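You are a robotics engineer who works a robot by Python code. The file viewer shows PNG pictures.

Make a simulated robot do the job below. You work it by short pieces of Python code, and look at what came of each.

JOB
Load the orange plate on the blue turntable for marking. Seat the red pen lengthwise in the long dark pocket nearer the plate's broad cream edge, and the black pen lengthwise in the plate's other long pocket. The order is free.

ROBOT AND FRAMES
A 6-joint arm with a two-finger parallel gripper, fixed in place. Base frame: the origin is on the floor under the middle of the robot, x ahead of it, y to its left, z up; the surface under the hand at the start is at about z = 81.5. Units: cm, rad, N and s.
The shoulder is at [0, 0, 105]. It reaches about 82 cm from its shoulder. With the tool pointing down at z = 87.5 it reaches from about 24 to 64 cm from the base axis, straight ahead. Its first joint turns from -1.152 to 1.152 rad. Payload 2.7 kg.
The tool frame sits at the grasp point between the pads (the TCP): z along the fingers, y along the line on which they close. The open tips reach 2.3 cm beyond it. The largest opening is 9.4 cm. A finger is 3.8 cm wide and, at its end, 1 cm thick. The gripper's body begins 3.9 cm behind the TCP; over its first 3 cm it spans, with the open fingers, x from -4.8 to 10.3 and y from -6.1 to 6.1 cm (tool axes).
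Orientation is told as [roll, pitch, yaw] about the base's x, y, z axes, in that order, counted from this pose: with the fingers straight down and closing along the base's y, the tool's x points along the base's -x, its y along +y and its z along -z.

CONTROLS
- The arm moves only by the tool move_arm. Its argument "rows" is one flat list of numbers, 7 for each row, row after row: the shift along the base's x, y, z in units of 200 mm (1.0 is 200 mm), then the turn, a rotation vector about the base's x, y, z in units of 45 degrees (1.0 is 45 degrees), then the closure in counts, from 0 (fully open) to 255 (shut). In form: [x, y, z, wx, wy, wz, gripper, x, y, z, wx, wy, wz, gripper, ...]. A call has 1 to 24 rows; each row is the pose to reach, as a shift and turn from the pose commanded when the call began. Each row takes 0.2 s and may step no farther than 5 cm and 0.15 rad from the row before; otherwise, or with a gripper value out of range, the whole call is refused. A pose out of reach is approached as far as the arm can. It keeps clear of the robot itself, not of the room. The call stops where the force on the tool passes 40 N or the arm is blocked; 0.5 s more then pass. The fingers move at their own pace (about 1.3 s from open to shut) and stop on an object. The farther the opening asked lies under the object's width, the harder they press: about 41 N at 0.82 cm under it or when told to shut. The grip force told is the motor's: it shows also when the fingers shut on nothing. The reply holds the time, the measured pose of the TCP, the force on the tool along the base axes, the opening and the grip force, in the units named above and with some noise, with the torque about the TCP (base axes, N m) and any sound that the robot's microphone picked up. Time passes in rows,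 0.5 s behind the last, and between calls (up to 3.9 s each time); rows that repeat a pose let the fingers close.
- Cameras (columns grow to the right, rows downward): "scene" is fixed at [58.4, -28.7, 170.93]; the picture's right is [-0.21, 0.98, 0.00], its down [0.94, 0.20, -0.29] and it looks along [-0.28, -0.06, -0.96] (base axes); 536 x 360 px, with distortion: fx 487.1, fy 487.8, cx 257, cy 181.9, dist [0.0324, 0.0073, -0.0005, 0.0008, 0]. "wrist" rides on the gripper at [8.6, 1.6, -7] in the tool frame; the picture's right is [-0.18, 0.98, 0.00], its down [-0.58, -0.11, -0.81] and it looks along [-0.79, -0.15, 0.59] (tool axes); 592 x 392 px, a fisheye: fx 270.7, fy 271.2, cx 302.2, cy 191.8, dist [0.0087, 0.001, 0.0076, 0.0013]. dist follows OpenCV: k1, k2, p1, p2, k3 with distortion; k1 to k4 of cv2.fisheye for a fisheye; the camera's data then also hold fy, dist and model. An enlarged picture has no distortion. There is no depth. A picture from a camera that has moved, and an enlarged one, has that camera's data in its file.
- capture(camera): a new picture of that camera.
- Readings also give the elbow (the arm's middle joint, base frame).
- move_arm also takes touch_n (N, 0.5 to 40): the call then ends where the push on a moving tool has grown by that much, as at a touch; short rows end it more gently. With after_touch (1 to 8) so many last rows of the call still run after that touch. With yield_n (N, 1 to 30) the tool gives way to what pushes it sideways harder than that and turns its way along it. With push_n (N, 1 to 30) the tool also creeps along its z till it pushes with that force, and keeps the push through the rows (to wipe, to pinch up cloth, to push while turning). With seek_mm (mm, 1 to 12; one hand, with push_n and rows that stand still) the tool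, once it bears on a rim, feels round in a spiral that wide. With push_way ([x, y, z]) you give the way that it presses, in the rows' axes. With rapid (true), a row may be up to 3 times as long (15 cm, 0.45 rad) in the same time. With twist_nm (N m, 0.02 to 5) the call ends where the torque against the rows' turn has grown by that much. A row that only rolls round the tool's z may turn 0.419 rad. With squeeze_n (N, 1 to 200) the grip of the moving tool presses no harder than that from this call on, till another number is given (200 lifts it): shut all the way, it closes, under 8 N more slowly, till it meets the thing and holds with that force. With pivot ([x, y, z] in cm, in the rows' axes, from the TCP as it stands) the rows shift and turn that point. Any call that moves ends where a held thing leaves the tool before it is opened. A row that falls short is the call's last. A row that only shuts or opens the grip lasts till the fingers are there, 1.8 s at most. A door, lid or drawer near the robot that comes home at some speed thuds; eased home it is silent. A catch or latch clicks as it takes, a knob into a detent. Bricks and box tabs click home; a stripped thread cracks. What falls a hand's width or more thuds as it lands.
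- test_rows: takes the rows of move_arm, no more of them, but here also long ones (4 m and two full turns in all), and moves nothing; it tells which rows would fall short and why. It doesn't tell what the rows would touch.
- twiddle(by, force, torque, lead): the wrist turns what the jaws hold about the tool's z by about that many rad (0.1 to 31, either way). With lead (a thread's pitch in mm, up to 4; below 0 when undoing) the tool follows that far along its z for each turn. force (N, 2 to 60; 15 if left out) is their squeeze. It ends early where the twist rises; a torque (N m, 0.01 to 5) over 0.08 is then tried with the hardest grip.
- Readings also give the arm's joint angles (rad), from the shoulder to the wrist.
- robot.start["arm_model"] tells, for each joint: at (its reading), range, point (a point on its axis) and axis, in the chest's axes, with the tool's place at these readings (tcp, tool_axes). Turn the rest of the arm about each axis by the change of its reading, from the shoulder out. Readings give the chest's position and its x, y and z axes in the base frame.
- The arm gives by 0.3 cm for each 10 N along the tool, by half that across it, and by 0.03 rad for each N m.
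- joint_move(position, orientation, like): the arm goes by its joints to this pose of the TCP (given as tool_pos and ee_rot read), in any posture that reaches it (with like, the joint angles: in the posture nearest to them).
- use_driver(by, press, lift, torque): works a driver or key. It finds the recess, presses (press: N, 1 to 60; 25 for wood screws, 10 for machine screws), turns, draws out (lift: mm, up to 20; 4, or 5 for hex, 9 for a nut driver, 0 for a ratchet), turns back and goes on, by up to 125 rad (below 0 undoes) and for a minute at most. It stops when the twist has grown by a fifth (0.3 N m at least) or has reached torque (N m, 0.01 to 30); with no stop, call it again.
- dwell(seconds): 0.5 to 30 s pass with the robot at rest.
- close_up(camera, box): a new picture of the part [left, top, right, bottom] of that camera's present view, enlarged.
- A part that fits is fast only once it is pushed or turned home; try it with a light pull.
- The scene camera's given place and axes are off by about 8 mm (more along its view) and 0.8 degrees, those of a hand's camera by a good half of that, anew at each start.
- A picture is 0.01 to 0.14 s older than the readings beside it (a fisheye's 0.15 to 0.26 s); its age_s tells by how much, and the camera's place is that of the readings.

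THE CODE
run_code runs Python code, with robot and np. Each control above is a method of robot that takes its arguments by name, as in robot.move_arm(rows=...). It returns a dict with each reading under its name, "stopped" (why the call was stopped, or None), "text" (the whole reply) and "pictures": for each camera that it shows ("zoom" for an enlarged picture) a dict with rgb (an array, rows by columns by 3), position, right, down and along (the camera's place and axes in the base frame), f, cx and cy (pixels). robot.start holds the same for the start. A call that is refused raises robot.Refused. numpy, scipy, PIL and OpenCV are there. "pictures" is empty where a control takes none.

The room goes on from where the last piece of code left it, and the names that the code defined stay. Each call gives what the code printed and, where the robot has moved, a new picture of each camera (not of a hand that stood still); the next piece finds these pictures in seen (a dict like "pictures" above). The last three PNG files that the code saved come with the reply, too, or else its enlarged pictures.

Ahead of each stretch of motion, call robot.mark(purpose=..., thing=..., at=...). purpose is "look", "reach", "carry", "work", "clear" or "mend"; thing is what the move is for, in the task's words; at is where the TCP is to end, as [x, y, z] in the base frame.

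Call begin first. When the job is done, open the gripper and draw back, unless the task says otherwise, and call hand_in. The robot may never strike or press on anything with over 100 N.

Request:
begin()

```text
The code runs in /workdir/runs/start0.
time_s: 0.0
tool_pos: [31.39, -35.41, 113.96]
ee_rot: [0.001, -0.001, 0.0]
contact_force: [0.2, 0.4, -0.4]
ft_torque: [0.01, -0.02, 0.0]
gripper_width: 9.4
finger_force: 0.0
joint angles: [0.742, 0.4, 0.0, 1.328, 0.0, 1.414, -0.742]
elbow: [11.11, -10.05, 133.26]
chest position: [0.01, -0.03, 105.1]
chest axes: [[1.0, 0.0, 0.0], [0.0, 1.0, 0.0], [0.0, 0.0, 1.0]]
at 0 s; pictures: scene, wrist
```

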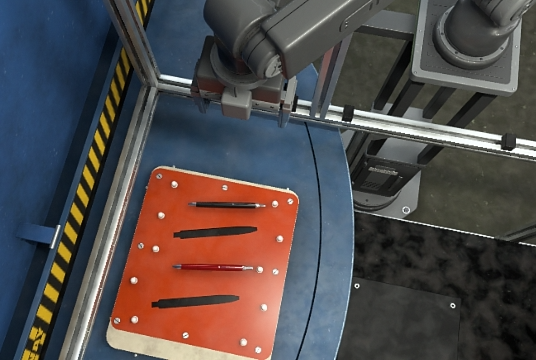

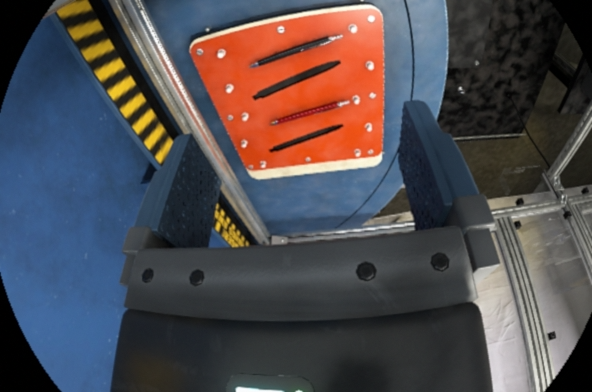

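```python
from PIL import Image
print(robot.start.keys())
for k,v in robot.start['pictures'].items():
    print(k,{a:b for a,b in v.items() if a!='rgb'})
print(robot.start['arm_model'])
z1=robot.close_up(camera='scene',box=[90,150,320,360])
z2=robot.close_up(camera='scene',box=[160,185,280,255])
z3=robot.close_up(camera='scene',box=[140,250,280,320])
for z in (z1,z2,z3):
    print(z['text']); print({a:(b if a!='rgb' else b.shape) for a,b in z['pictures']['zoom'].items()})
```

```text
dict_keys(['stopped', 'text', 'time_s', 'tool_pos', 'ee_rot', 'contact_force', 'ft_torque', 'gripper_width', 'finger_force', 'joint angles', 'elbow', 'chest position', 'chest axes', 'pictures', 'arm_model'])
scene {'position': array([ 58.4 , -28.7 , 170.93]), 'right': array([-0.2115,  0.9774,  0.    ]), 'down': array([ 0.9364,  0.2026, -0.2865]), 'along': array([-0.28  , -0.0606, -0.9581]), 'f': 487.1, 'cx': 257.0, 'cy': 181.9, 'fy': 487.8, 'dist': array([ 0.0324,  0.0073, -0.0005,  0.0008,  0.    ]), 'model': 'radial', 'age_s': 0.056}
wrist {'position': array([ 22.82, -33.79, 120.79]), 'right': array([ 1.824e-01,  9.832e-01, -5.000e-04]), 'down': array([ 0.5819, -0.1075,  0.8061]), 'along': array([ 0.7925, -0.1472, -0.5918]), 'f': 270.7, 'cx': 302.2, 'cy': 191.8, 'fy': 271.2, 'dist': array([0.0087, 0.001 , 0.0076, 0.0013]), 'model': 'fisheye', 'age_s': 0.247}
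{'at': [0.74176, 0.39951, 0.0, 1.32889, -0.00017, 1.41302, -0.74159], 'range': [[-1.11701, 1.11701], [-1.46608, 2.05949], [0.0, 0.0], [0.03491, 2.56563], [-2.86234, 2.86234], [-2.00713, 2.00713], [-3.00197, 3.00197]], 'point': [[0.0, 0.0, -11.7], [0.0, 0.0, 0.0], [2.75, -2.52, 8.84], [11.09, -10.17, 28.38], [18.88, -17.3, 29.56], [31.44, -35.4, 26.15], [31.44, -35.4, 19.65]], 'axis': [[0.0, 0.0, -1.0], [0.6756, 0.7373, 0.0], [0.0, 0.0, 0.0], [0.6756, 0.7373, 0.0], [0.7282, -0.6672, -0.157], [0.6756, 0.7373, -0.0001], [0.0, -0.0002, -1.0]], 'slides': [False, False, False, False, False, False, False], 'tcp': [31.44, -35.4, 8.95], 'tool_axes': [[-1.0, 0.0001, 0.0], [0.0001, 1.0, -0.0002], [0.0, -0.0002, -1.0]]}
1.71 times; it has an f, cx and cy of its own
{'position': array([ 58.4 , -28.7 , 170.93]), 'right': array([-0.2115,  0.9774,  0.    ]), 'down': array([ 0.9364,  0.2026, -0.2865]), 'along': array([-0.28  , -0.0606, -0.9581]), 'f': 832.9, 'cx': 356.4, 'cy': 54.4, 'age_s': 0.056, 'rgb': (357, 536, 3)}
4.47 times; it has an f, cx and cy of its own
{'position': array([ 58.4 , -28.7 , 170.93]), 'right': array([-0.2115,  0.9774,  0.    ]), 'down': array([ 0.9364,  0.2026, -0.2865]), 'along': array([-0.28  , -0.0606, -0.9581]), 'f': 2176.9, 'cx': 433.2, 'cy': 8.6, 'age_s': 0.056, 'rgb': (357, 536, 3)}
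3.83 times; it has an f, cx and cy of its own
{'position': array([ 58.4 , -28.7 , 170.93]), 'right': array([-0.2115,  0.9774,  0.    ]), 'down': array([ 0.9364,  0.2026, -0.2865]), 'along': array([-0.28  , -0.0606, -0.9581]), 'f': 1868.0, 'cx': 447.8, 'cy': -215.5, 'age_s': 0.056, 'rgb': (357, 536, 3)}
at 0 s; pictures: 002_zoom.png, 003_zoom.png, 004_zoom.png
```

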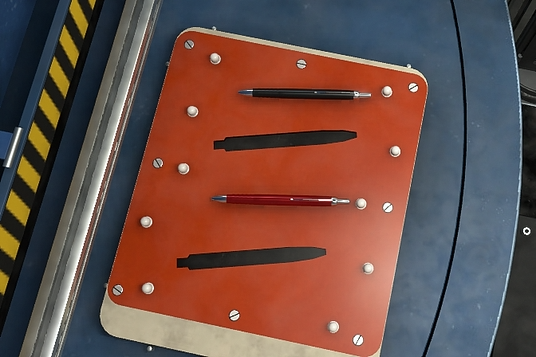

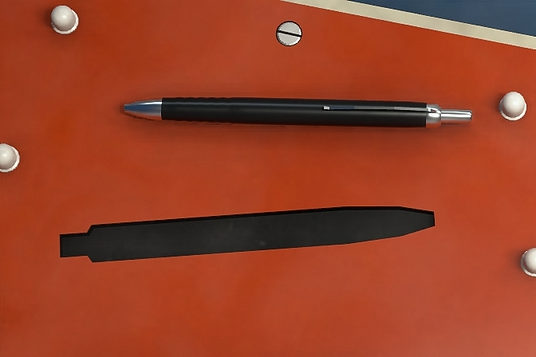

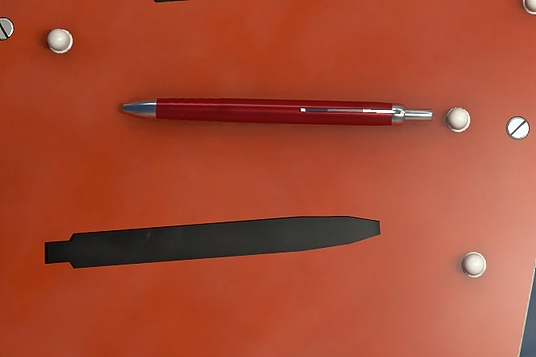

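```python
import cv2
def save(p,name,s=2):
    im=Image.fromarray(p['rgb']); im=im.resize((im.width*s,im.height*s),Image.BICUBIC); im.save(name)
w1=robot.close_up(camera='wrist',box=[180,0,400,190])['pictures']['zoom']
w2=robot.close_up(camera='wrist',box=[240,20,360,105])['pictures']['zoom']
w3=robot.close_up(camera='wrist',box=[255,85,365,165])['pictures']['zoom']
for p in (w1,w2,w3): print({a:(b if a!='rgb' else b.shape) for a,b in p.items()})
save(w1,'a.png');save(w2,'b.png');save(w3,'c.png')
```

```text
{'position': array([ 22.82, -33.79, 120.79]), 'right': array([ 1.824e-01,  9.832e-01, -5.000e-04]), 'down': array([ 0.5819, -0.1075,  0.8061]), 'along': array([ 0.7925, -0.1472, -0.5918]), 'f': 565.5, 'cx': 333.3, 'cy': 559.0, 'age_s': 0.247, 'rgb': (592, 592, 3)}
{'position': array([ 22.82, -33.79, 120.79]), 'right': array([ 1.824e-01,  9.832e-01, -5.000e-04]), 'down': array([ 0.5819, -0.1075,  0.8061]), 'along': array([ 0.7925, -0.1472, -0.5918]), 'f': 1136.1, 'cx': 307.1, 'cy': 907.3, 'age_s': 0.247, 'rgb': (592, 592, 3)}
{'position': array([ 22.82, -33.79, 120.79]), 'right': array([ 1.824e-01,  9.832e-01, -5.000e-04]), 'down': array([ 0.5819, -0.1075,  0.8061]), 'along': array([ 0.7925, -0.1472, -0.5918]), 'f': 1360.9, 'cx': 252.6, 'cy': 651.0, 'age_s': 0.247, 'rgb': (592, 592, 3)}
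at 0 s; pictures: a.png, b.png, c.png
```

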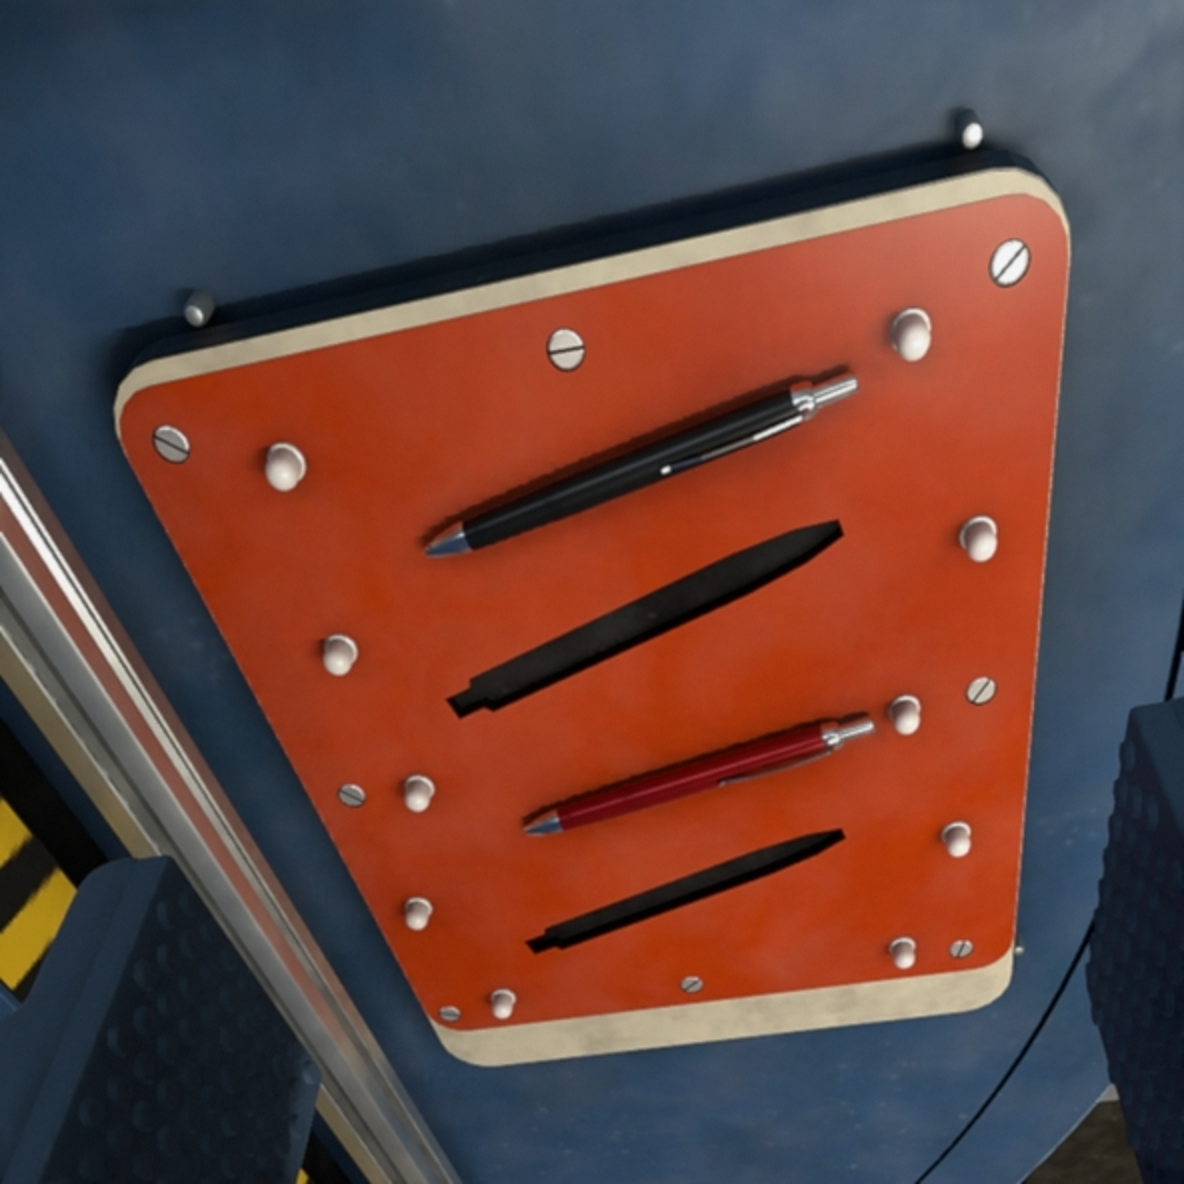

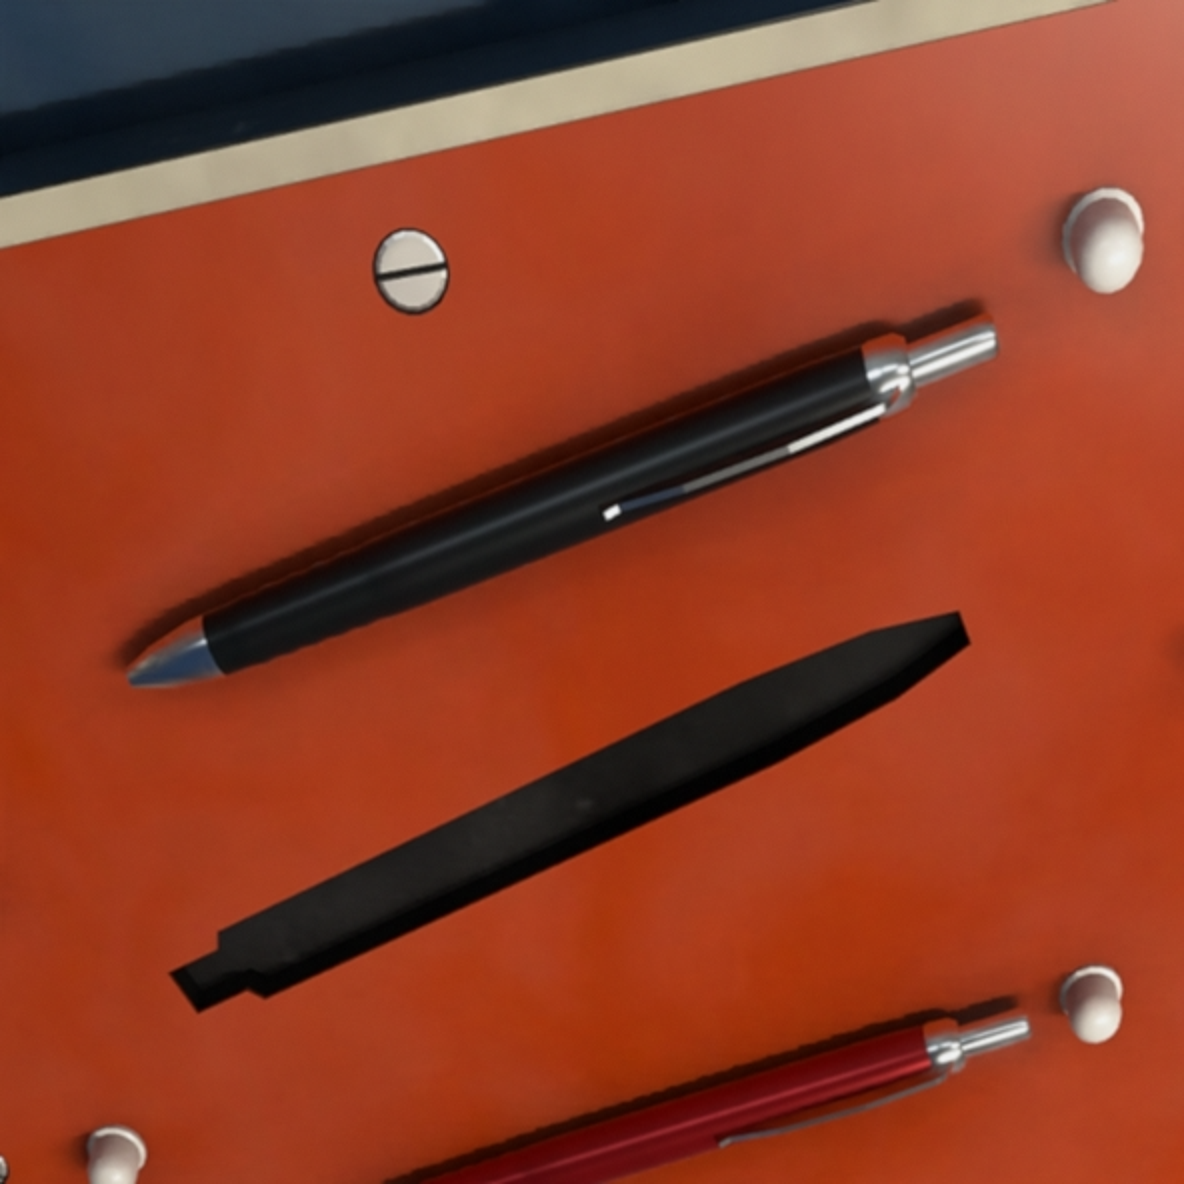

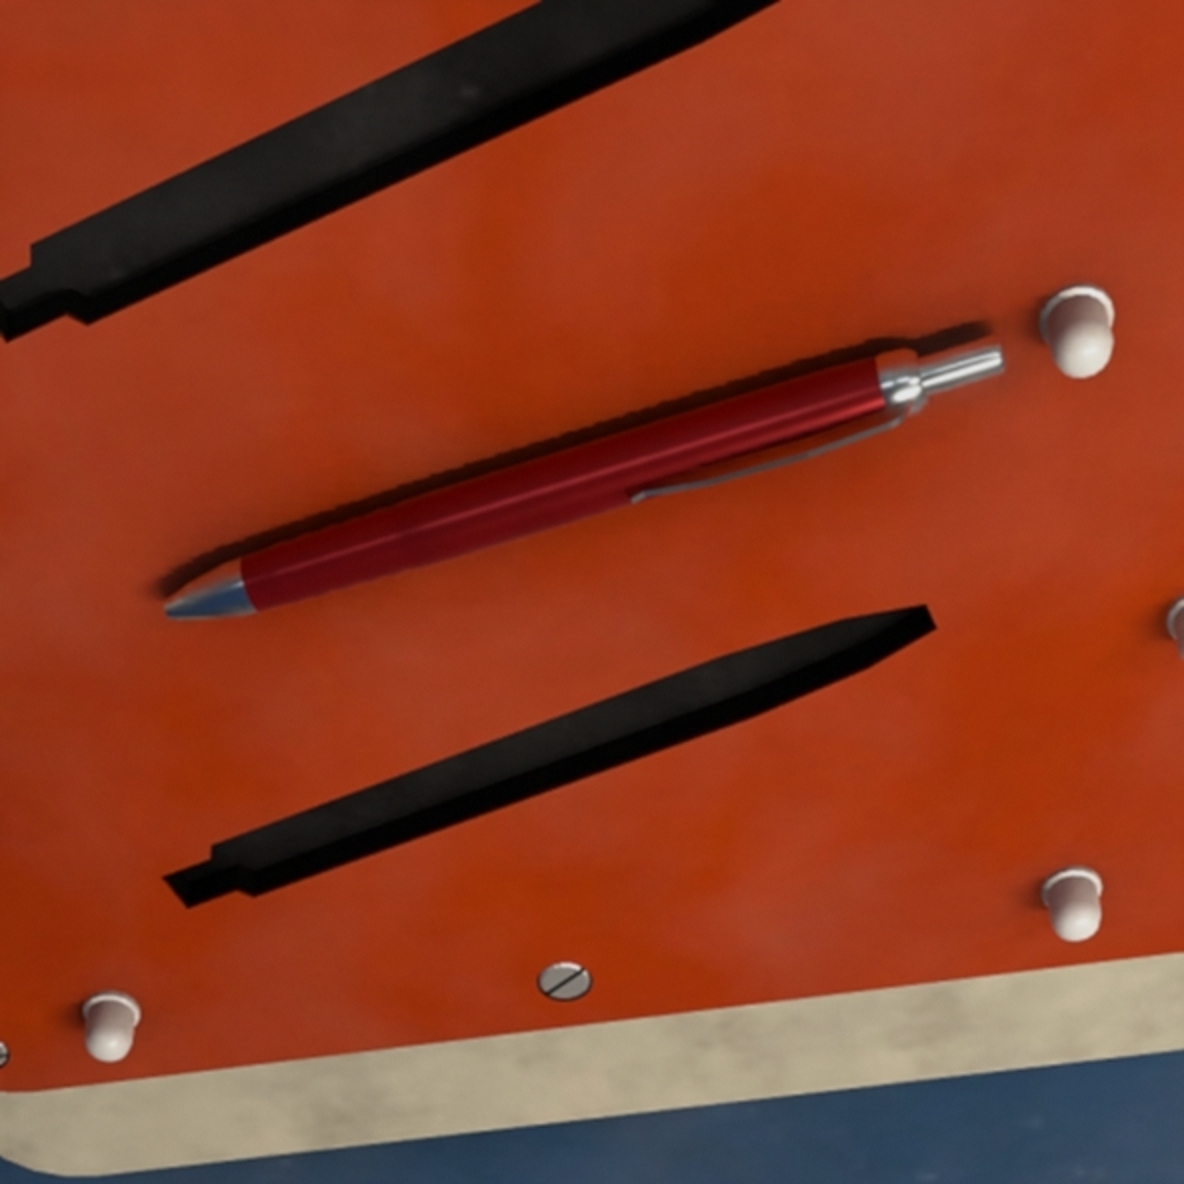

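```python
def ray(p,u,v):
    d=p['along']+p['right']*(u-p['cx'])/p['f']+p['down']*(v-p['cy'])/p['f']
    return np.array(p['position'],float),d/np.linalg.norm(d)
def tri(rs):
    A=np.zeros((3,3));b=np.zeros(3)
    for o,d in rs:
        M=np.eye(3)-np.outer(d,d);A+=M;b+=M@o
    X=np.linalg.solve(A,b)
    return X,[np.linalg.norm(np.cross(X-o,d)) for o,d in rs]
def onz(p,u,v,z):
    o,d=ray(p,u,v);return o+d*(z-o[2])/d[2]
def proj(p,X):
    d=np.array(X)-p['position'];return np.array([p['cx']+p['f']*(d@p['right'])/(d@p['along']),p['cy']+p['f']*(d@p['down'])/(d@p['along'])])
s1,s2,s3=[z['pictures']['zoom'] for z in (z1,z2,z3)]
pairs={'sA':(s1,189.5,44.5,w1,171,444),'sB':(s1,301.5,63.5,w1,566,349),'sC':(s1,413,87.5,w1,1009,262),'sD':(s1,157.5,162.5,w1,351,796),'sE':(s1,387.5,207.5,w1,981,690),
'sF':(s1,118,290,w1,450,1014),'sG':(s1,234.5,315,w1,692,984),'sH':(s1,358,340,w1,961,948),
'btip':(s2,123,108,w2,129,678),'bbut':(s2,471,116,w2,996,338),'rtip':(s3,122,108,w3,165,607),'rbut':(s3,432,115,w3,1002,358),
'p1b1':(s2,60,234,w2,169,973),'p1b2':(s2,60,257,w2,198,1013),'p1t1':(s2,434,211,w2,959,611),'p1t2':(s2,435,226,w2,970,643),
'p2b1':(s3,45,242,w3,163,877),'p2b2':(s3,45,264,w3,188,908),'p2t1':(s3,379,221,w3,926,604),'p2t2':(s3,381,234,w3,936,628)}
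P0={}
for k,(a,u,v,b,u2,v2) in pairs.items():
    X,e=tri([ray(a,u,v),ray(b,u2/2,v2/2)]);P0[k]=X;print(k,X.round(2),np.round(e,2))
full=robot.capture(camera='scene')['pictures']['scene'];save(full,'a.png',3)
full=robot.capture(camera='wrist')['pictures']['wrist'];save(full,'b.png',2)
```

```text
sA [ 35.63 -52.21  83.06] [0.32 0.32]
sB [ 35.21 -39.44  83.71] [0.4 0.4]
sC [ 35.29 -27.1   84.25] [0.37 0.37]
sD [ 49.   -51.91  83.45] [0.32 0.32]
sE [ 48.38 -27.27  84.06] [0.31 0.31]
sF [ 62.27 -52.28  83.5 ] [0.23 0.23]
sG [ 62.06 -40.11  83.75] [0.26 0.26]
sH [ 61.71 -27.58  83.97] [0.24 0.24]
btip [ 39.93 -45.4   83.95] [0.37 0.37]
bbut [ 37.27 -31.32  84.71] [0.37 0.37]
rtip [ 51.46 -45.29  84.02] [0.31 0.31]
rbut [ 48.73 -31.22  84.66] [0.31 0.31]
p1b1 [ 45.47 -46.7   83.51] [0.33 0.33]
p1b2 [ 46.38 -46.45  83.51] [0.34 0.34]
p1t1 [ 41.33 -32.01  84.06] [0.35 0.35]
p1t2 [ 41.9  -31.85  83.98] [0.34 0.34]
p2b1 [ 58.01 -47.25  83.6 ] [0.28 0.28]
p2b2 [ 58.94 -47.01  83.56] [0.27 0.27]
p2t1 [ 53.84 -32.59  83.94] [0.29 0.29]
p2t2 [ 54.39 -32.41  83.94] [0.25 0.25]
at 0 s; pictures: a.png, b.png
```

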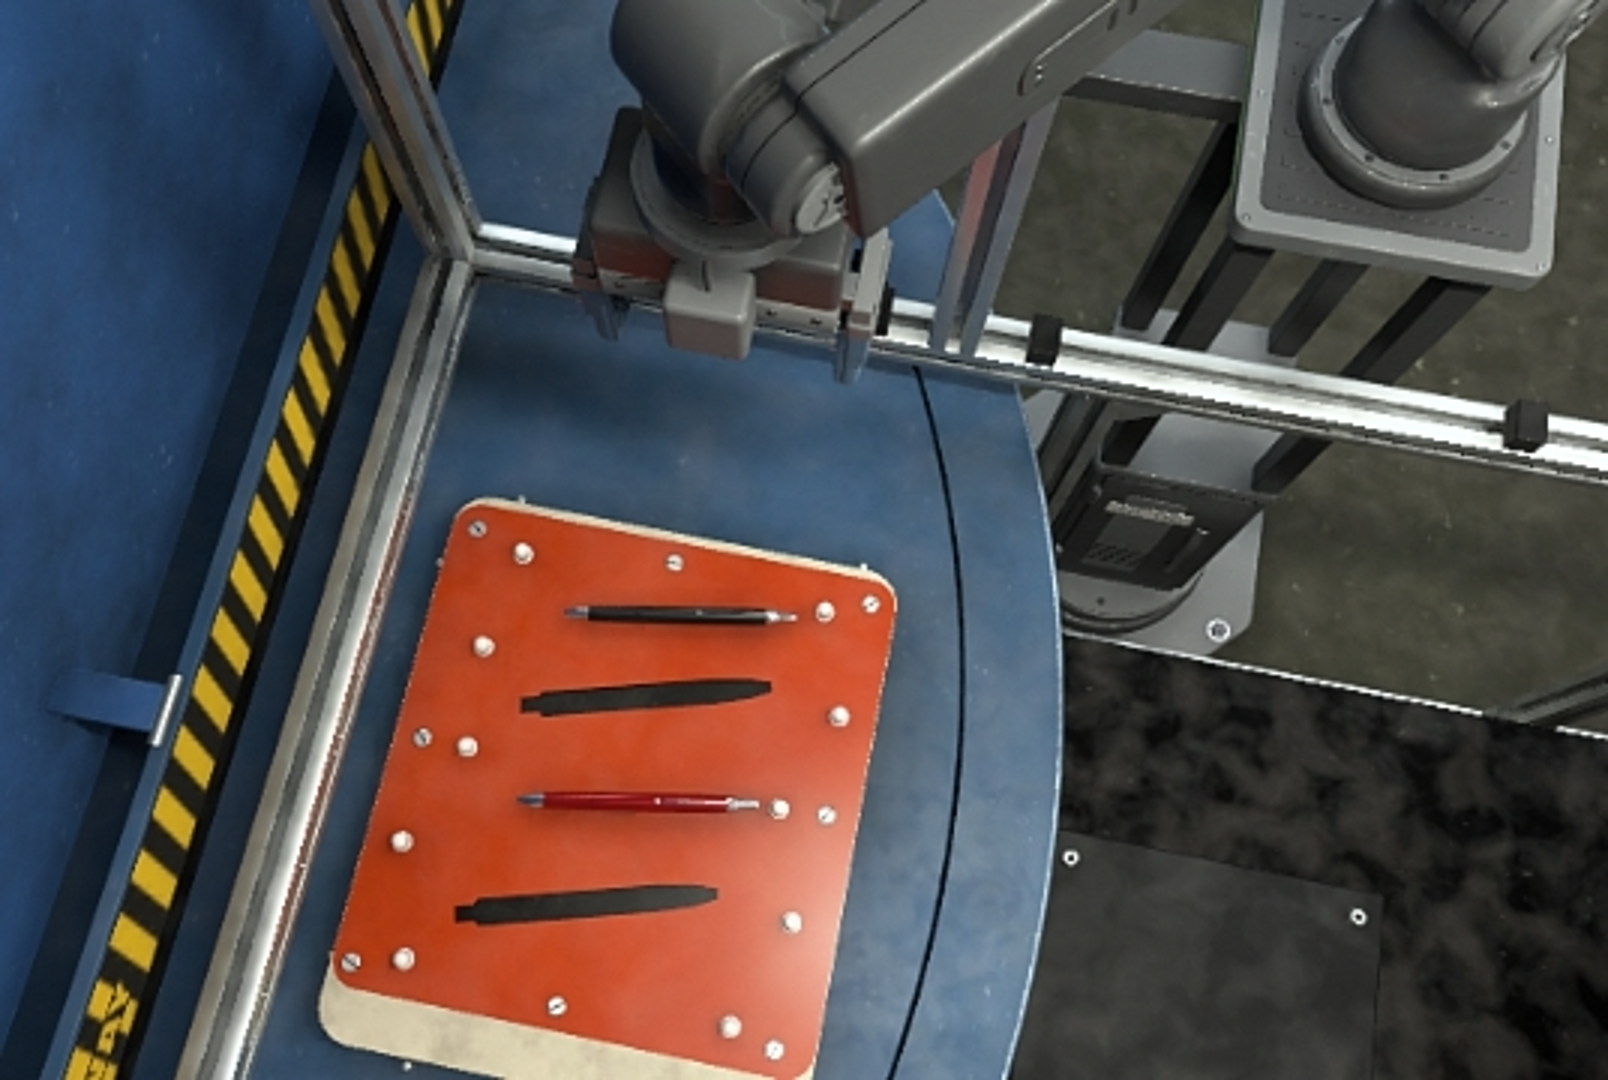

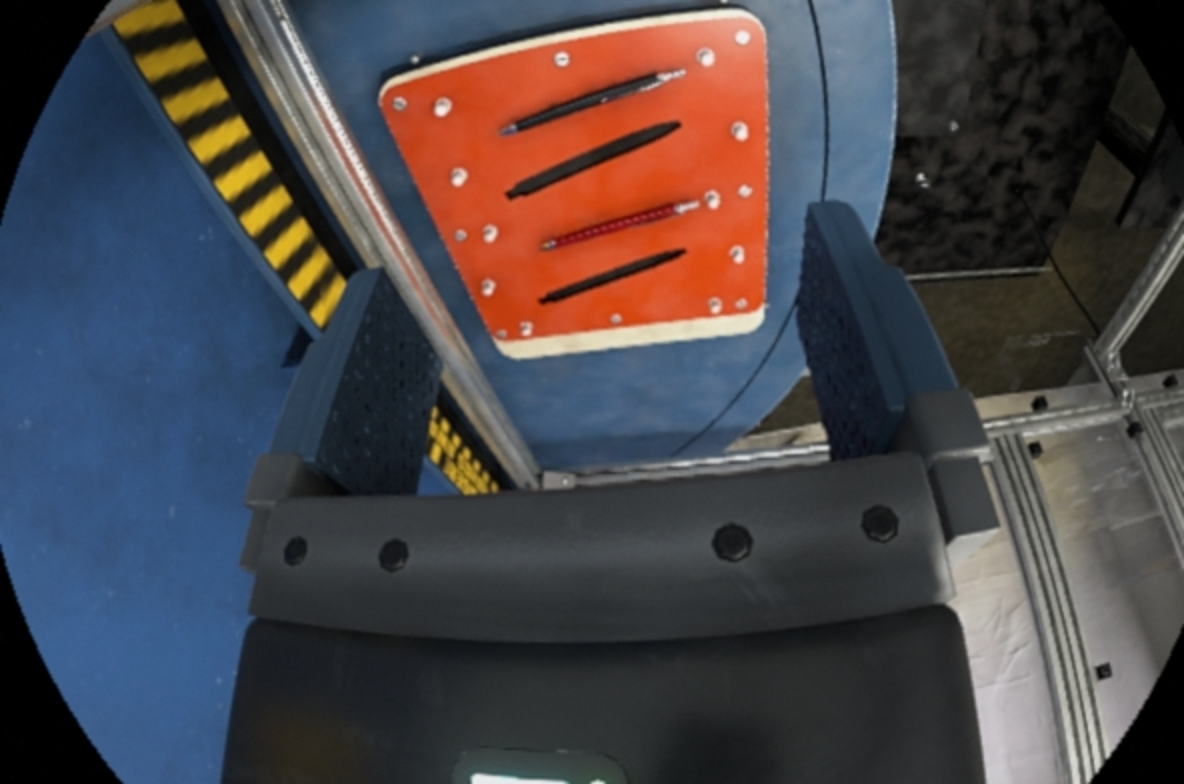

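```python
def rectify(p,c,ang,z,L=9,W=2,s=80):
    a=np.array([np.cos(ang),np.sin(ang),0]);b=np.array([np.sin(ang),-np.cos(ang),0])
    uu,vv=np.meshgrid(np.arange(-L*s,L*s)/s,np.arange(-W*s,W*s)/s)
    X=np.array([c[0],c[1],z])+uu[...,None]*a+vv[...,None]*b
    d=X-p['position'];w=d@p['along']
    mx=p['cx']+p['f']*(d@p['right'])/w;my=p['cy']+p['f']*(d@p['down'])/w
    return cv2.remap(p['rgb'],mx.astype('f4'),my.astype('f4'),cv2.INTER_CUBIC)
def zoom(cam,box): return robot.close_up(camera=cam,box=[int(b) for b in box])['pictures']['zoom']
SZ={'b':zoom('scene',[182,175,272,235]),'p1':zoom('scene',[170,202,260,262]),'r':zoom('scene',[168,237,258,297]),'p2':zoom('scene',[149,270,242,332])}
ims=[]
for k,(a,b,z) in {'b':(P0['btip'],P0['bbut'],84.3),'p1':((P0['p1b1']+P0['p1b2'])/2,(P0['p1t1']+P0['p1t2'])/2,83.75),'r':(P0['rtip'],P0['rbut'],84.3),'p2':((P0['p2b1']+P0['p2b2'])/2,(P0['p2t1']+P0['p2t2'])/2,83.75)}.items():
    ims.append(rectify(SZ[k],(a+b)/2,np.arctan2(*(b-a)[1::-1]),z,W=1.5))
im=np.vstack(ims).copy()
for x in range(0,im.shape[1],80): im[::4,x]=255
Image.fromarray(im).save('a.png')
```

```text
at 0 s; pictures: a.png
```

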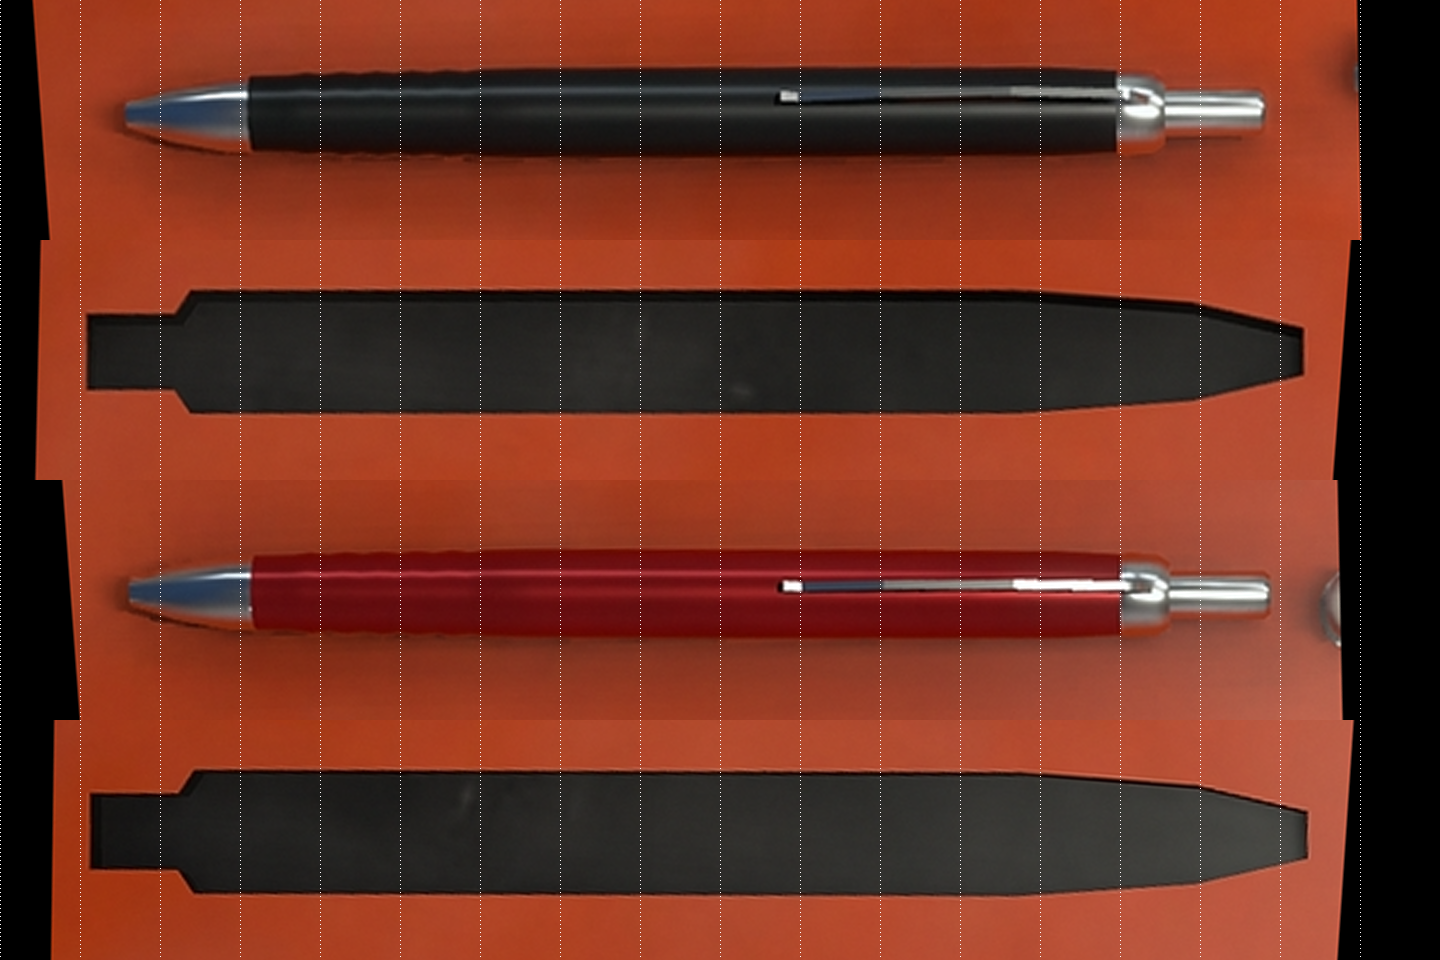

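```python
from scipy.spatial.transform import Rotation as Rot, Slerp
from scipy.optimize import least_squares
AM=robot.start['arm_model']
R0=np.diag([-1.,1,-1])
def Rof(rpy): return Rot.from_euler('xyz',rpy).as_matrix()@R0
def fk(q):
    R=np.eye(3);t=np.zeros(3)
    for i in range(7):
        ax=np.array(AM['axis'][i]);
        if not ax.any(): continue
        Ri=Rot.from_rotvec(ax/np.linalg.norm(ax)*(q[i]-AM['at'][i])).as_matrix();p=np.array(AM['point'][i])
        t=t+R@(p-Ri@p);R=R@Ri
    return R@np.array(AM['tcp'])+t+[0,0,105],R@np.array(AM['tool_axes']).T
print(fk(robot.start['joint angles']))
cur_p=np.array([31.44,-35.4,113.95])
def test(p,R):
    rv=Rot.from_matrix(R@R0.T).as_rotvec()
    r=robot.test_rows(rows=list((np.array(p)-cur_p)/20)+list(rv/(np.pi/4))+[0]);return r['text']
for p,y in [((38.6,-38.4,86.2),-79.3),((43.8,-39.3,86.2),106.4),((50.1,-38.25,86.2),100.9),((50.6,-38.65,86.2),100.9),((51,-39,86.2),100.9),((56.3,-39.8,86.2),-73.6)]:
    print(p,np.hypot(*p[:2]).round(1),y,test(p,Rof([0,0,np.radians(y)])))
```

```text
(array([ 31.4369092 , -35.40858451, 113.95463019]), array([[-9.99999955e-01, -4.33107563e-05, -3.14114830e-04],
       [-4.34099344e-05,  9.99999974e-01,  3.15721051e-04],
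       [ 3.14121136e-04,  3.15734673e-04, -9.99999921e-01]]))
(38.6, -38.4, 86.2) 54.4 -79.3 every row is in reach
(43.8, -39.3, 86.2) 58.8 106.4 every row is in reach
(50.1, -38.25, 86.2) 63.0 100.9 every row is in reach
(50.6, -38.65, 86.2) 63.7 100.9 every row is in reach
(51, -39, 86.2) 64.2 100.9 every row is in reach
(56.3, -39.8, 86.2) 68.9 -73.6 would fall short: row 1 (row 1: the arm is stretched; short by 7.5 cm and 0.262 rad; no clear posture reaches the last pose from here)
at 0 s; pictures: scene, wrist
```

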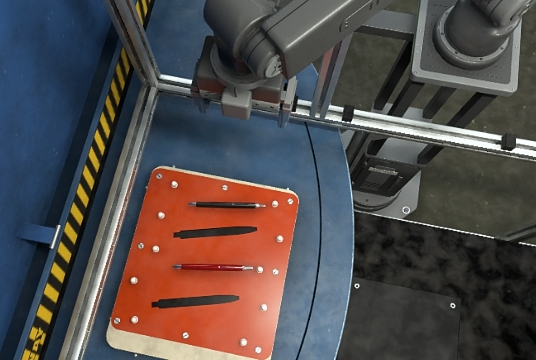

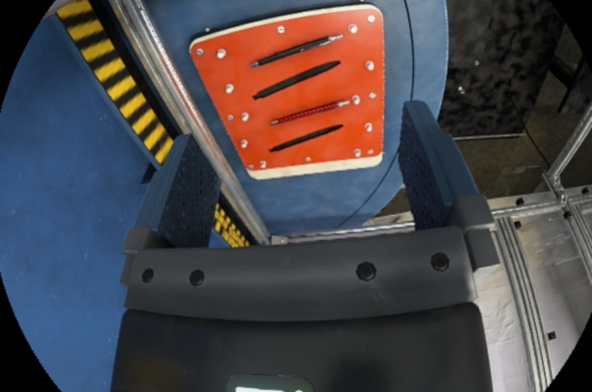

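```python
from scipy import ndimage as ndi
def camR(p):
    M=np.c_[p['right'],p['down'],p['along']];U,_,Vt=np.linalg.svd(M);return U@Vt
def rawproj(p,X,pose=None):
    o,R=pose if pose else (p['position'],camR(p))
    Xc=((np.atleast_2d(X)-o)@R).reshape(-1,1,3);K=np.array([[p['f'],0,p['cx']],[0,p['fy'],p['cy']],[0,0,1]])
    if p['model']=='fisheye': return cv2.fisheye.projectPoints(Xc,np.zeros(3),np.zeros(3),K,p['dist'])[0].reshape(-1,2)
    return cv2.projectPoints(Xc,np.zeros(3),np.zeros(3),K,p['dist'])[0].reshape(-1,2)
def withpose(p,pose):
    q=dict(p);q['position']=pose[0];q['right'],q['down'],q['along']=pose[1].T;return q
def zoom_at(cam,full,pose,pts,minw=None):
    uv=rawproj(full,pts,pose);H,W=full['rgb'].shape[:2]
    lo=uv.min(0);hi=uv.max(0);c=(lo+hi)/2
    m=np.array([45,30]) if cam=='scene' else np.array([45,45])
    h=np.maximum((hi-lo)/2,m)
    c=np.clip(c,h,np.array([W,H])-h) if (2*h<[W,H]).all() else c
    box=[max(0,c[0]-h[0]),max(0,c[1]-h[1]),min(W,c[0]+h[0]),min(H,c[1]+h[1])]
    return withpose(zoom(cam,box),pose)
def orange(im):
    f=im.astype(float);return f[...,0]-0.5*(f[...,1]+f[...,2])
S=80
def patch(cam,full,pose,X,ang,h=1.6):
    pts=np.array([X+[dx,dy,0] for dx in(-h*1.2,h*1.2) for dy in(-h*1.2,h*1.2)])
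    z=zoom_at(cam,full,pose,pts);return rectify(z,X,ang,X[2],h,h,S)
def toworld(X,ang,u,v,h=1.6):
    return X+np.array([np.cos(ang),np.sin(ang),0])*(u/S-h)+np.array([np.sin(ang),-np.cos(ang),0])*(v/S-h)
def cross(prof,lev):
    i=np.where((prof[:-1]<lev)&(prof[1:]>=lev))[0]
    if not len(i): return np.nan
    i=i[0];return i+(lev-prof[i])/(prof[i+1]-prof[i])
def find_screw(im):
    o=ndi.gaussian_filter(orange(im),1);bg=np.median(o[o>40]) if (o>40).any() else 100
    lab,n=ndi.label(ndi.binary_fill_holes(ndi.binary_opening(o<bg*0.5,iterations=3)));best=None
    for i in range(1,n+1):
        m=lab==i;A=m.sum()/S**2
        if 0.6<A<1.5 and not(m[0].any() or m[-1].any() or m[:,0].any() or m[:,-1].any()):
            v,u=ndi.center_of_mass(m);d=np.hypot(u-128,v-128)
            if best is None or d<best[0]: best=(d,u,v)
    return None if best is None else best[1:]
def find_end(im):
    # pocket runs from the left edge to an end near the middle
    o=ndi.gaussian_filter(im[...,0].astype(float),1);oo=orange(im)
    if (oo>40).mean()<0.3: return None
    bg=np.median(o[oo>40]);lev=(bg+15)/2
    lab,n=ndi.label(o<lev)
    c=[(np.sum(lab[40:-40,10:60]==i),i) for i in range(1,n+1)]
    if not c: return None
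    m=lab==max(c)[1];ue=np.where(m.any(0))[0].max()
    if ue>250 or ue<45: return None
    vs=[]
    for u in range(ue-30,ue-10):
        v0=int(np.where(m[:,u])[0].mean());vs.append(v0+(cross(o[v0:,u],lev)-cross(o[v0::-1,u],lev))/2)
    v=np.nanmean(vs)
    if np.isnan(v): return None
    u=np.nanmean([ue-20+cross(o[k,ue-20:],lev) for k in range(int(v)-10,int(v)+11)])
    return u,v
PA=np.radians(106.4)
F={k:np.r_[P0[k][:2],83.75] for k in P0 if k[0]=='s'}
for k in('p1b','p1t','p2b','p2t'): F[k]=np.r_[((P0[k+'1']+P0[k+'2'])/2)[:2],83.75]
def observe(cam,pose=None,name='a.png'):
    r=robot.capture(camera=cam);full=r['pictures'][cam]
    nom=(np.array(full['position']),camR(full));pose=pose or nom
    obs={};tiles=[]
    for k,X in F.items():
        uv=rawproj(full,X,pose)[0];H,W=full['rgb'].shape[:2]
        d=(X-pose[0])@pose[1]
        if not(4<uv[0]<W-4 and 4<uv[1]<H-4) or d[2]/np.linalg.norm(d)<0.5: continue
        ang=PA+(np.pi if k[-1]=='b' else 0)
        im=patch(cam,full,pose,X,ang);f=(find_screw if k[0]=='s' else find_end)(im);im=im.copy()
        if f is not None and np.isfinite(f).all():
            d=(toworld(X,ang,*f)-pose[0])@pose[1];obs[k]=d/np.linalg.norm(d)
            cv2.drawMarker(im,(int(round(f[0])),int(round(f[1]))),(0,255,0),cv2.MARKER_CROSS,20,1)
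        cv2.putText(im,k,(5,20),0,0.7,(255,255,0),2);tiles.append(im)
    while len(tiles)%4: tiles.append(np.zeros_like(tiles[0]))
    Image.fromarray(np.vstack([np.hstack(tiles[i:i+4]) for i in range(0,len(tiles),4)])).save(name)
    return dict(cam=cam,nom=nom,obs=obs,full=full,reply=r)
V=[observe('scene',name='a.png'),observe('wrist',name='b.png')]
print(V[1]['reply']['text'],V[1]['reply'].keys())
```

```text
taken dict_keys(['stopped', 'text', 'taken', 'pictures'])
at 0 s; pictures: a.png, b.png
```

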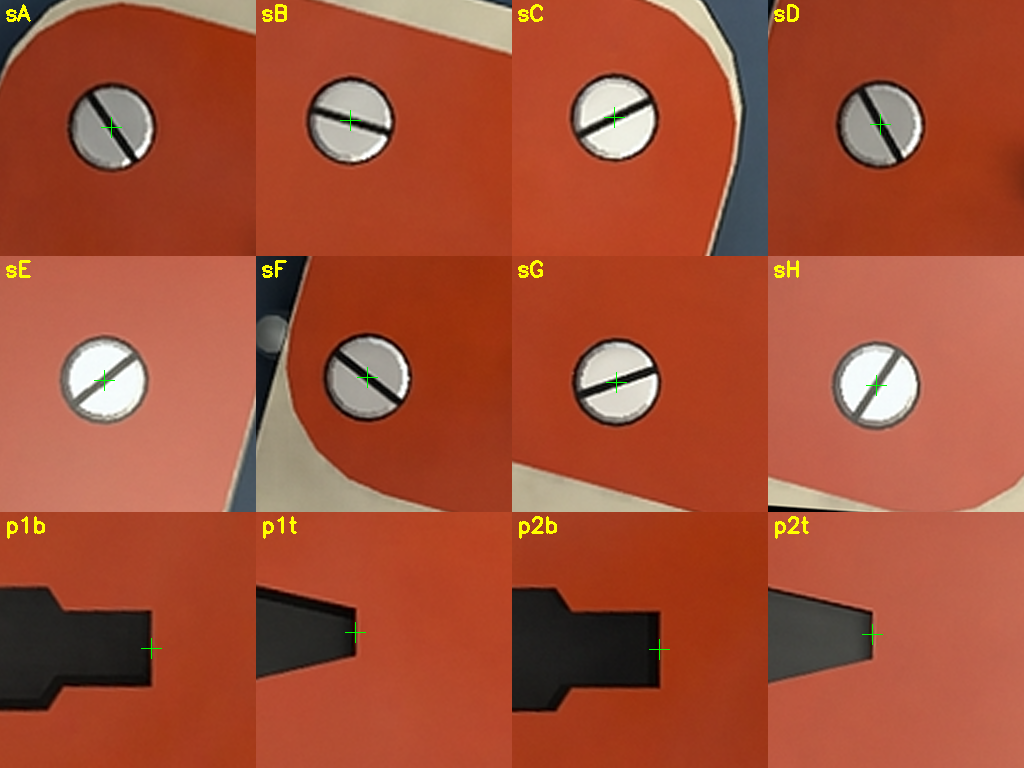

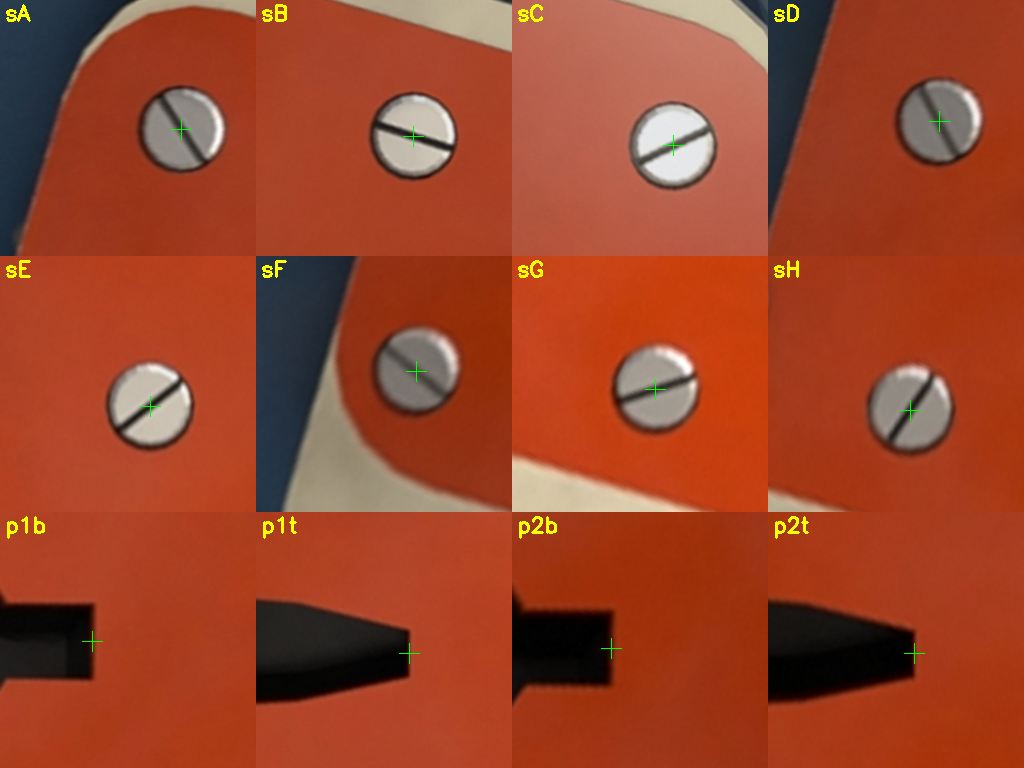

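```python
keys=list(F)
def corr(nom,e):
    o,R=nom;return o+R@e[:3],R@Rot.from_rotvec(e[3:]).as_matrix()
def vpose(x,i):
    v=V[i];p=corr(v['nom'],x[0:6] if v['cam']=='scene' else x[6:12])
    if v['cam']=='scene': return p
    return corr(p,x[38+6*i:44+6*i])
ZPRI=[83.7,3]
def ba():
    global F,BX,zp,COV
    def res(x):
        r=[x[0:3]/[.6,.6,1.2],x[3:6]/0.011,x[6:9]/0.35,x[9:12]/0.006,[(x[12]-ZPRI[0])/ZPRI[1],(x[13]-0.01)/0.02]]
        for i,v in enumerate(V):
            e=x[38+6*i:44+6*i];r+=[e[:3]/0.04,e[3:]/0.001]
            o,R=vpose(x,i)
            for k,d in v['obs'].items():
                j=keys.index(k);X=np.r_[x[14+2*j:16+2*j],x[12]+(x[13] if k[0]=='s' else 0)]
                q=(X-o)@R;n=np.linalg.norm(q);r.append((q/n-d)*n/0.012)
        return np.concatenate(r)
    x0=np.zeros(38+6*len(V));x0[12]=83.7;x0[14:38]=np.concatenate([F[k][:2] for k in keys])
    s=least_squares(res,x0,loss='soft_l1',f_scale=2.5,x_scale='jac');BX=s.x;zp=BX[12]
    COV=np.linalg.inv(s.jac.T@s.jac);sd=np.sqrt(np.diag(COV))
    F={k:np.r_[BX[14+2*j:16+2*j],zp] for j,k in enumerate(keys)}
    print('rms',np.sqrt(np.mean(s.fun**2)).round(2),'max',np.abs(s.fun).max().round(1))
    print('scene',BX[:6].round(4),'\nwrist',BX[6:12].round(4),sd[6:12].round(4),'\nz',zp.round(2),sd[12].round(2))
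    for j,k in enumerate(keys):
        if k[0]=='p': print(k,F[k].round(2),sd[14+2*j:16+2*j].round(2))
ba()
# pen ends as picked in the rectified scene strips
PEN={}
for k,(a,b,ut,vt,ub,vb) in {'b':(P0['btip'],P0['bbut'],125,114,1265,110),'r':(P0['rtip'],P0['rbut'],129,592-480,1270,595-480)}.items():
    c=np.r_[((a+b)/2)[:2],84.3];ang=np.arctan2(*(b-a)[1::-1]);A=np.array([np.cos(ang),np.sin(ang),0]);B=np.array([np.sin(ang),-np.cos(ang),0])
    PEN[k]=[proj(SZ[k],c+A*(u/80-9)+B*(v/80-1.5)) for u,v in((ut,vt),(ub,vb))]
def pen(k):
    p=withpose(SZ[k],vpose(BX,0));t,b=[onz(p,*uv,zp+0.55) for uv in PEN[k]]
    return t,b
for k in 'br':
    t,b=pen(k);print(k,t.round(2),b.round(2),((t+b)/2).round(2),np.degrees(np.arctan2(*(b-t)[1::-1])).round(2))
save(zoom('scene',[200,0,420,147]),'a.png')
```

```text
rms 0.28 max 0.9
scene [0.2309 0.292  0.4577 0.0048 0.0038 0.0089] 
wrist [-0.1042  0.0211 -0.0728  0.0009 -0.0015 -0.0055] [0.3176 0.3445 0.3185 0.0014 0.0044 0.0034] 
z 84.05 0.8
p1b [ 45.53 -46.33  84.05] [0.46 0.41]
p1t [ 41.4  -31.85  84.05] [0.4  0.32]
p2b [ 57.93 -46.94  84.05] [0.64 0.43]
p2t [ 53.81 -32.47  84.05] [0.57 0.34]
b [ 39.58 -45.09  84.6 ] [ 37.04 -31.19  84.6 ] [ 38.31 -38.14  84.6 ] 100.33
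r [ 50.99 -45.04  84.6 ] [ 48.47 -31.13  84.6 ] [ 49.73 -38.09  84.6 ] 100.27
at 0 s; pictures: a.png
```

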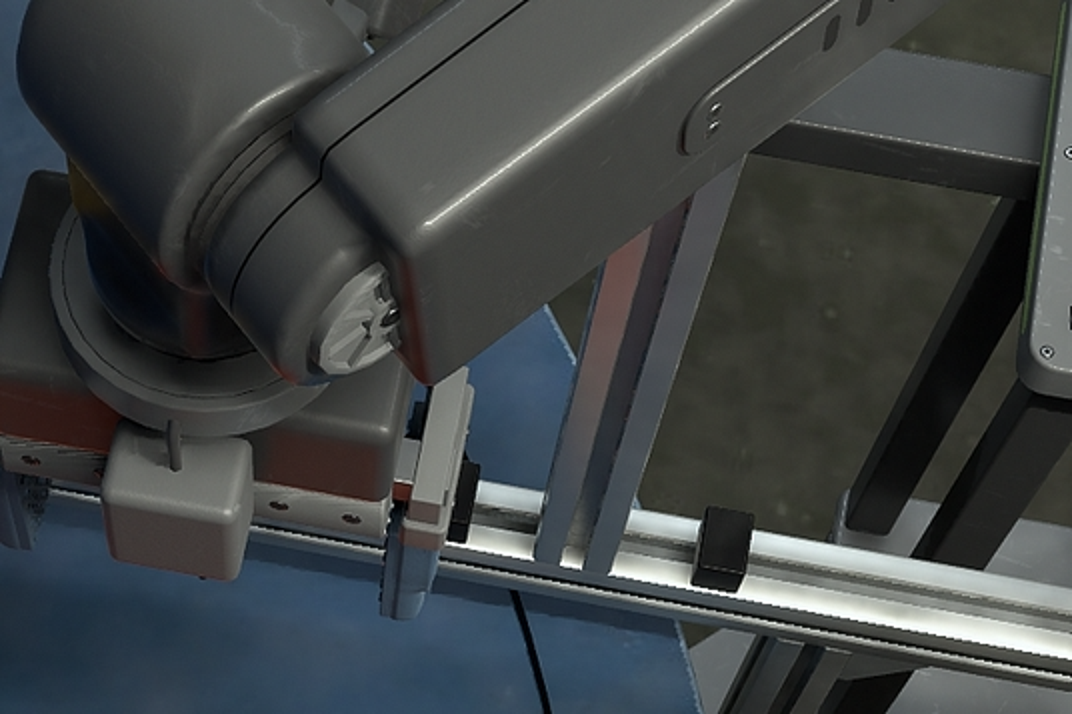

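```python
cmd_p=np.array([31.43,-35.40,113.96]);cmd_R=R0.copy();cmd_g=0
def cnt(w): return float(np.clip(round(255*(1-w/9.4)),0,255))
def ease(t,a=0.25):
    t=np.clip(t,0,1);v=1/(1-a)
    return np.where(t<a,v*t*t/(2*a),np.where(t>1-a,1-v*(1-t)**2/(2*a),v*(t-a/2)))
def mkrows(poses):
    rows=[];pp,RR=cmd_p,cmd_R
    for p,R,g in poses:
        assert np.linalg.norm(p-pp)<5 and Rot.from_matrix(R@RR.T).magnitude()<0.15,(p-pp,Rot.from_matrix(R@RR.T).magnitude())
        pp,RR=p,R
        rows+=list((p-cmd_p)/20)+list(Rot.from_matrix(R@cmd_R.T).as_rotvec()/(np.pi/4))+[g]
    return [float(x) for x in rows]
def go(poses,**kw):
    global cmd_p,cmd_R,cmd_g,last
    last=robot.move_arm(rows=mkrows(poses),**kw)
    cmd_p,cmd_R,cmd_g=poses[-1]
    if last['stopped']: cmd_p,cmd_R=np.array(last['tool_pos']),Rof(last['ee_rot'])
    print(last['text']);print('cmd',cmd_p.round(2),Rot.from_matrix(cmd_R@R0).as_euler('xyz').round(3))
    return last
def line(p,R,g,n,a=0.3):
    sl=Slerp([0,1],Rot.from_matrix([cmd_R,R]))
    return [(cmd_p+(np.array(p)-cmd_p)*s,sl(s).as_matrix(),g) for s in ease(np.arange(1,n+1)/n,a)]
tgt=np.array([38.3,-38.15,92.5]);yaw=np.radians(-79.7);n=13
poses=[]
for t in np.arange(1,n+1)/n:
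    s=float(ease(t));sx=float(ease(t/0.8))
    poses.append((cmd_p+(tgt-cmd_p)*[sx,sx,s],Rof([0,0,yaw*s]),cnt(9.4-6.4*min(1,t*1.5))))
print(robot.test_rows(rows=mkrows(poses))['text'])
robot.mark(purpose='reach',thing='black pen',at=[38.3,-38.15,86.5])
go(poses);
```

```text
every row is in reach
time_s: 3.1
tool_pos: [38.24, -37.98, 92.35]
ee_rot: [-0.003, 0.002, -1.389]
contact_force: [0.7, -0.6, -0.2]
ft_torque: [0.01, 0.02, 0.0]
gripper_width: 3.0
finger_force: 0.0
joint angles: [0.693, 0.826, 0.0, 1.319, 0.0, 1.002, 0.695]
elbow: [19.41, -16.5, 124.56]
joints allow a turn about the tool's z of: [2.269, -3.665]
chest position: [0.01, -0.03, 105.1]
chest axes: [[1.0, 0.0, 0.0], [0.0, 1.0, 0.0], [0.0, 0.0, 1.0]]
cmd [ 38.3  -38.15  92.5 ] [ 0.     0.    -1.391]
at 3 s; pictures: scene, wrist
```

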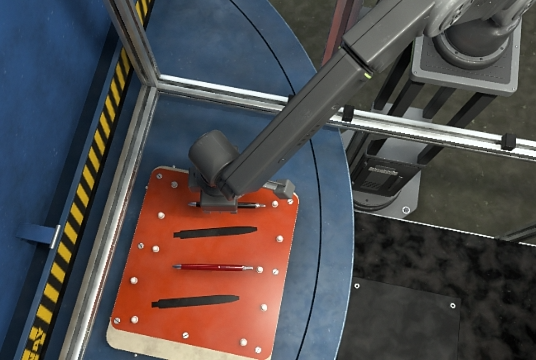

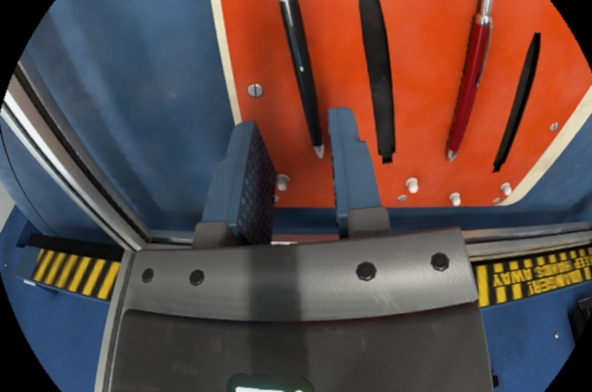

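```python
def wobs(name='a.png'):
    full=robot.capture(camera='wrist')['pictures']['wrist']
    nom=(np.array(full['position']),camR(full))
    v=observe('wrist',corr(nom,BX[6:12]),name);print(nom[0],v['nom'][0],list(v['obs']));return v
v=wobs();print(last['pictures']['wrist']['position'],seen['wrist']['position'])
save(zoom('wrist',[190,60,400,270]),'b.png')
```

```text
[ 38.28 -29.52  99.34] [ 38.28 -29.52  99.34] ['sB', 'sD', 'sF', 'sG', 'p1b', 'p2b', 'p2t']
Traceback (most recent call last):
  File "code9", line 6, in <module>
    v=wobs();print(last['pictures']['wrist']['position'],seen['wrist']['position'])
                   ~~~~~~~~~~~~~~~~^^^^^^^^^
KeyError: 'wrist'
at 3 s; pictures: a.png
```

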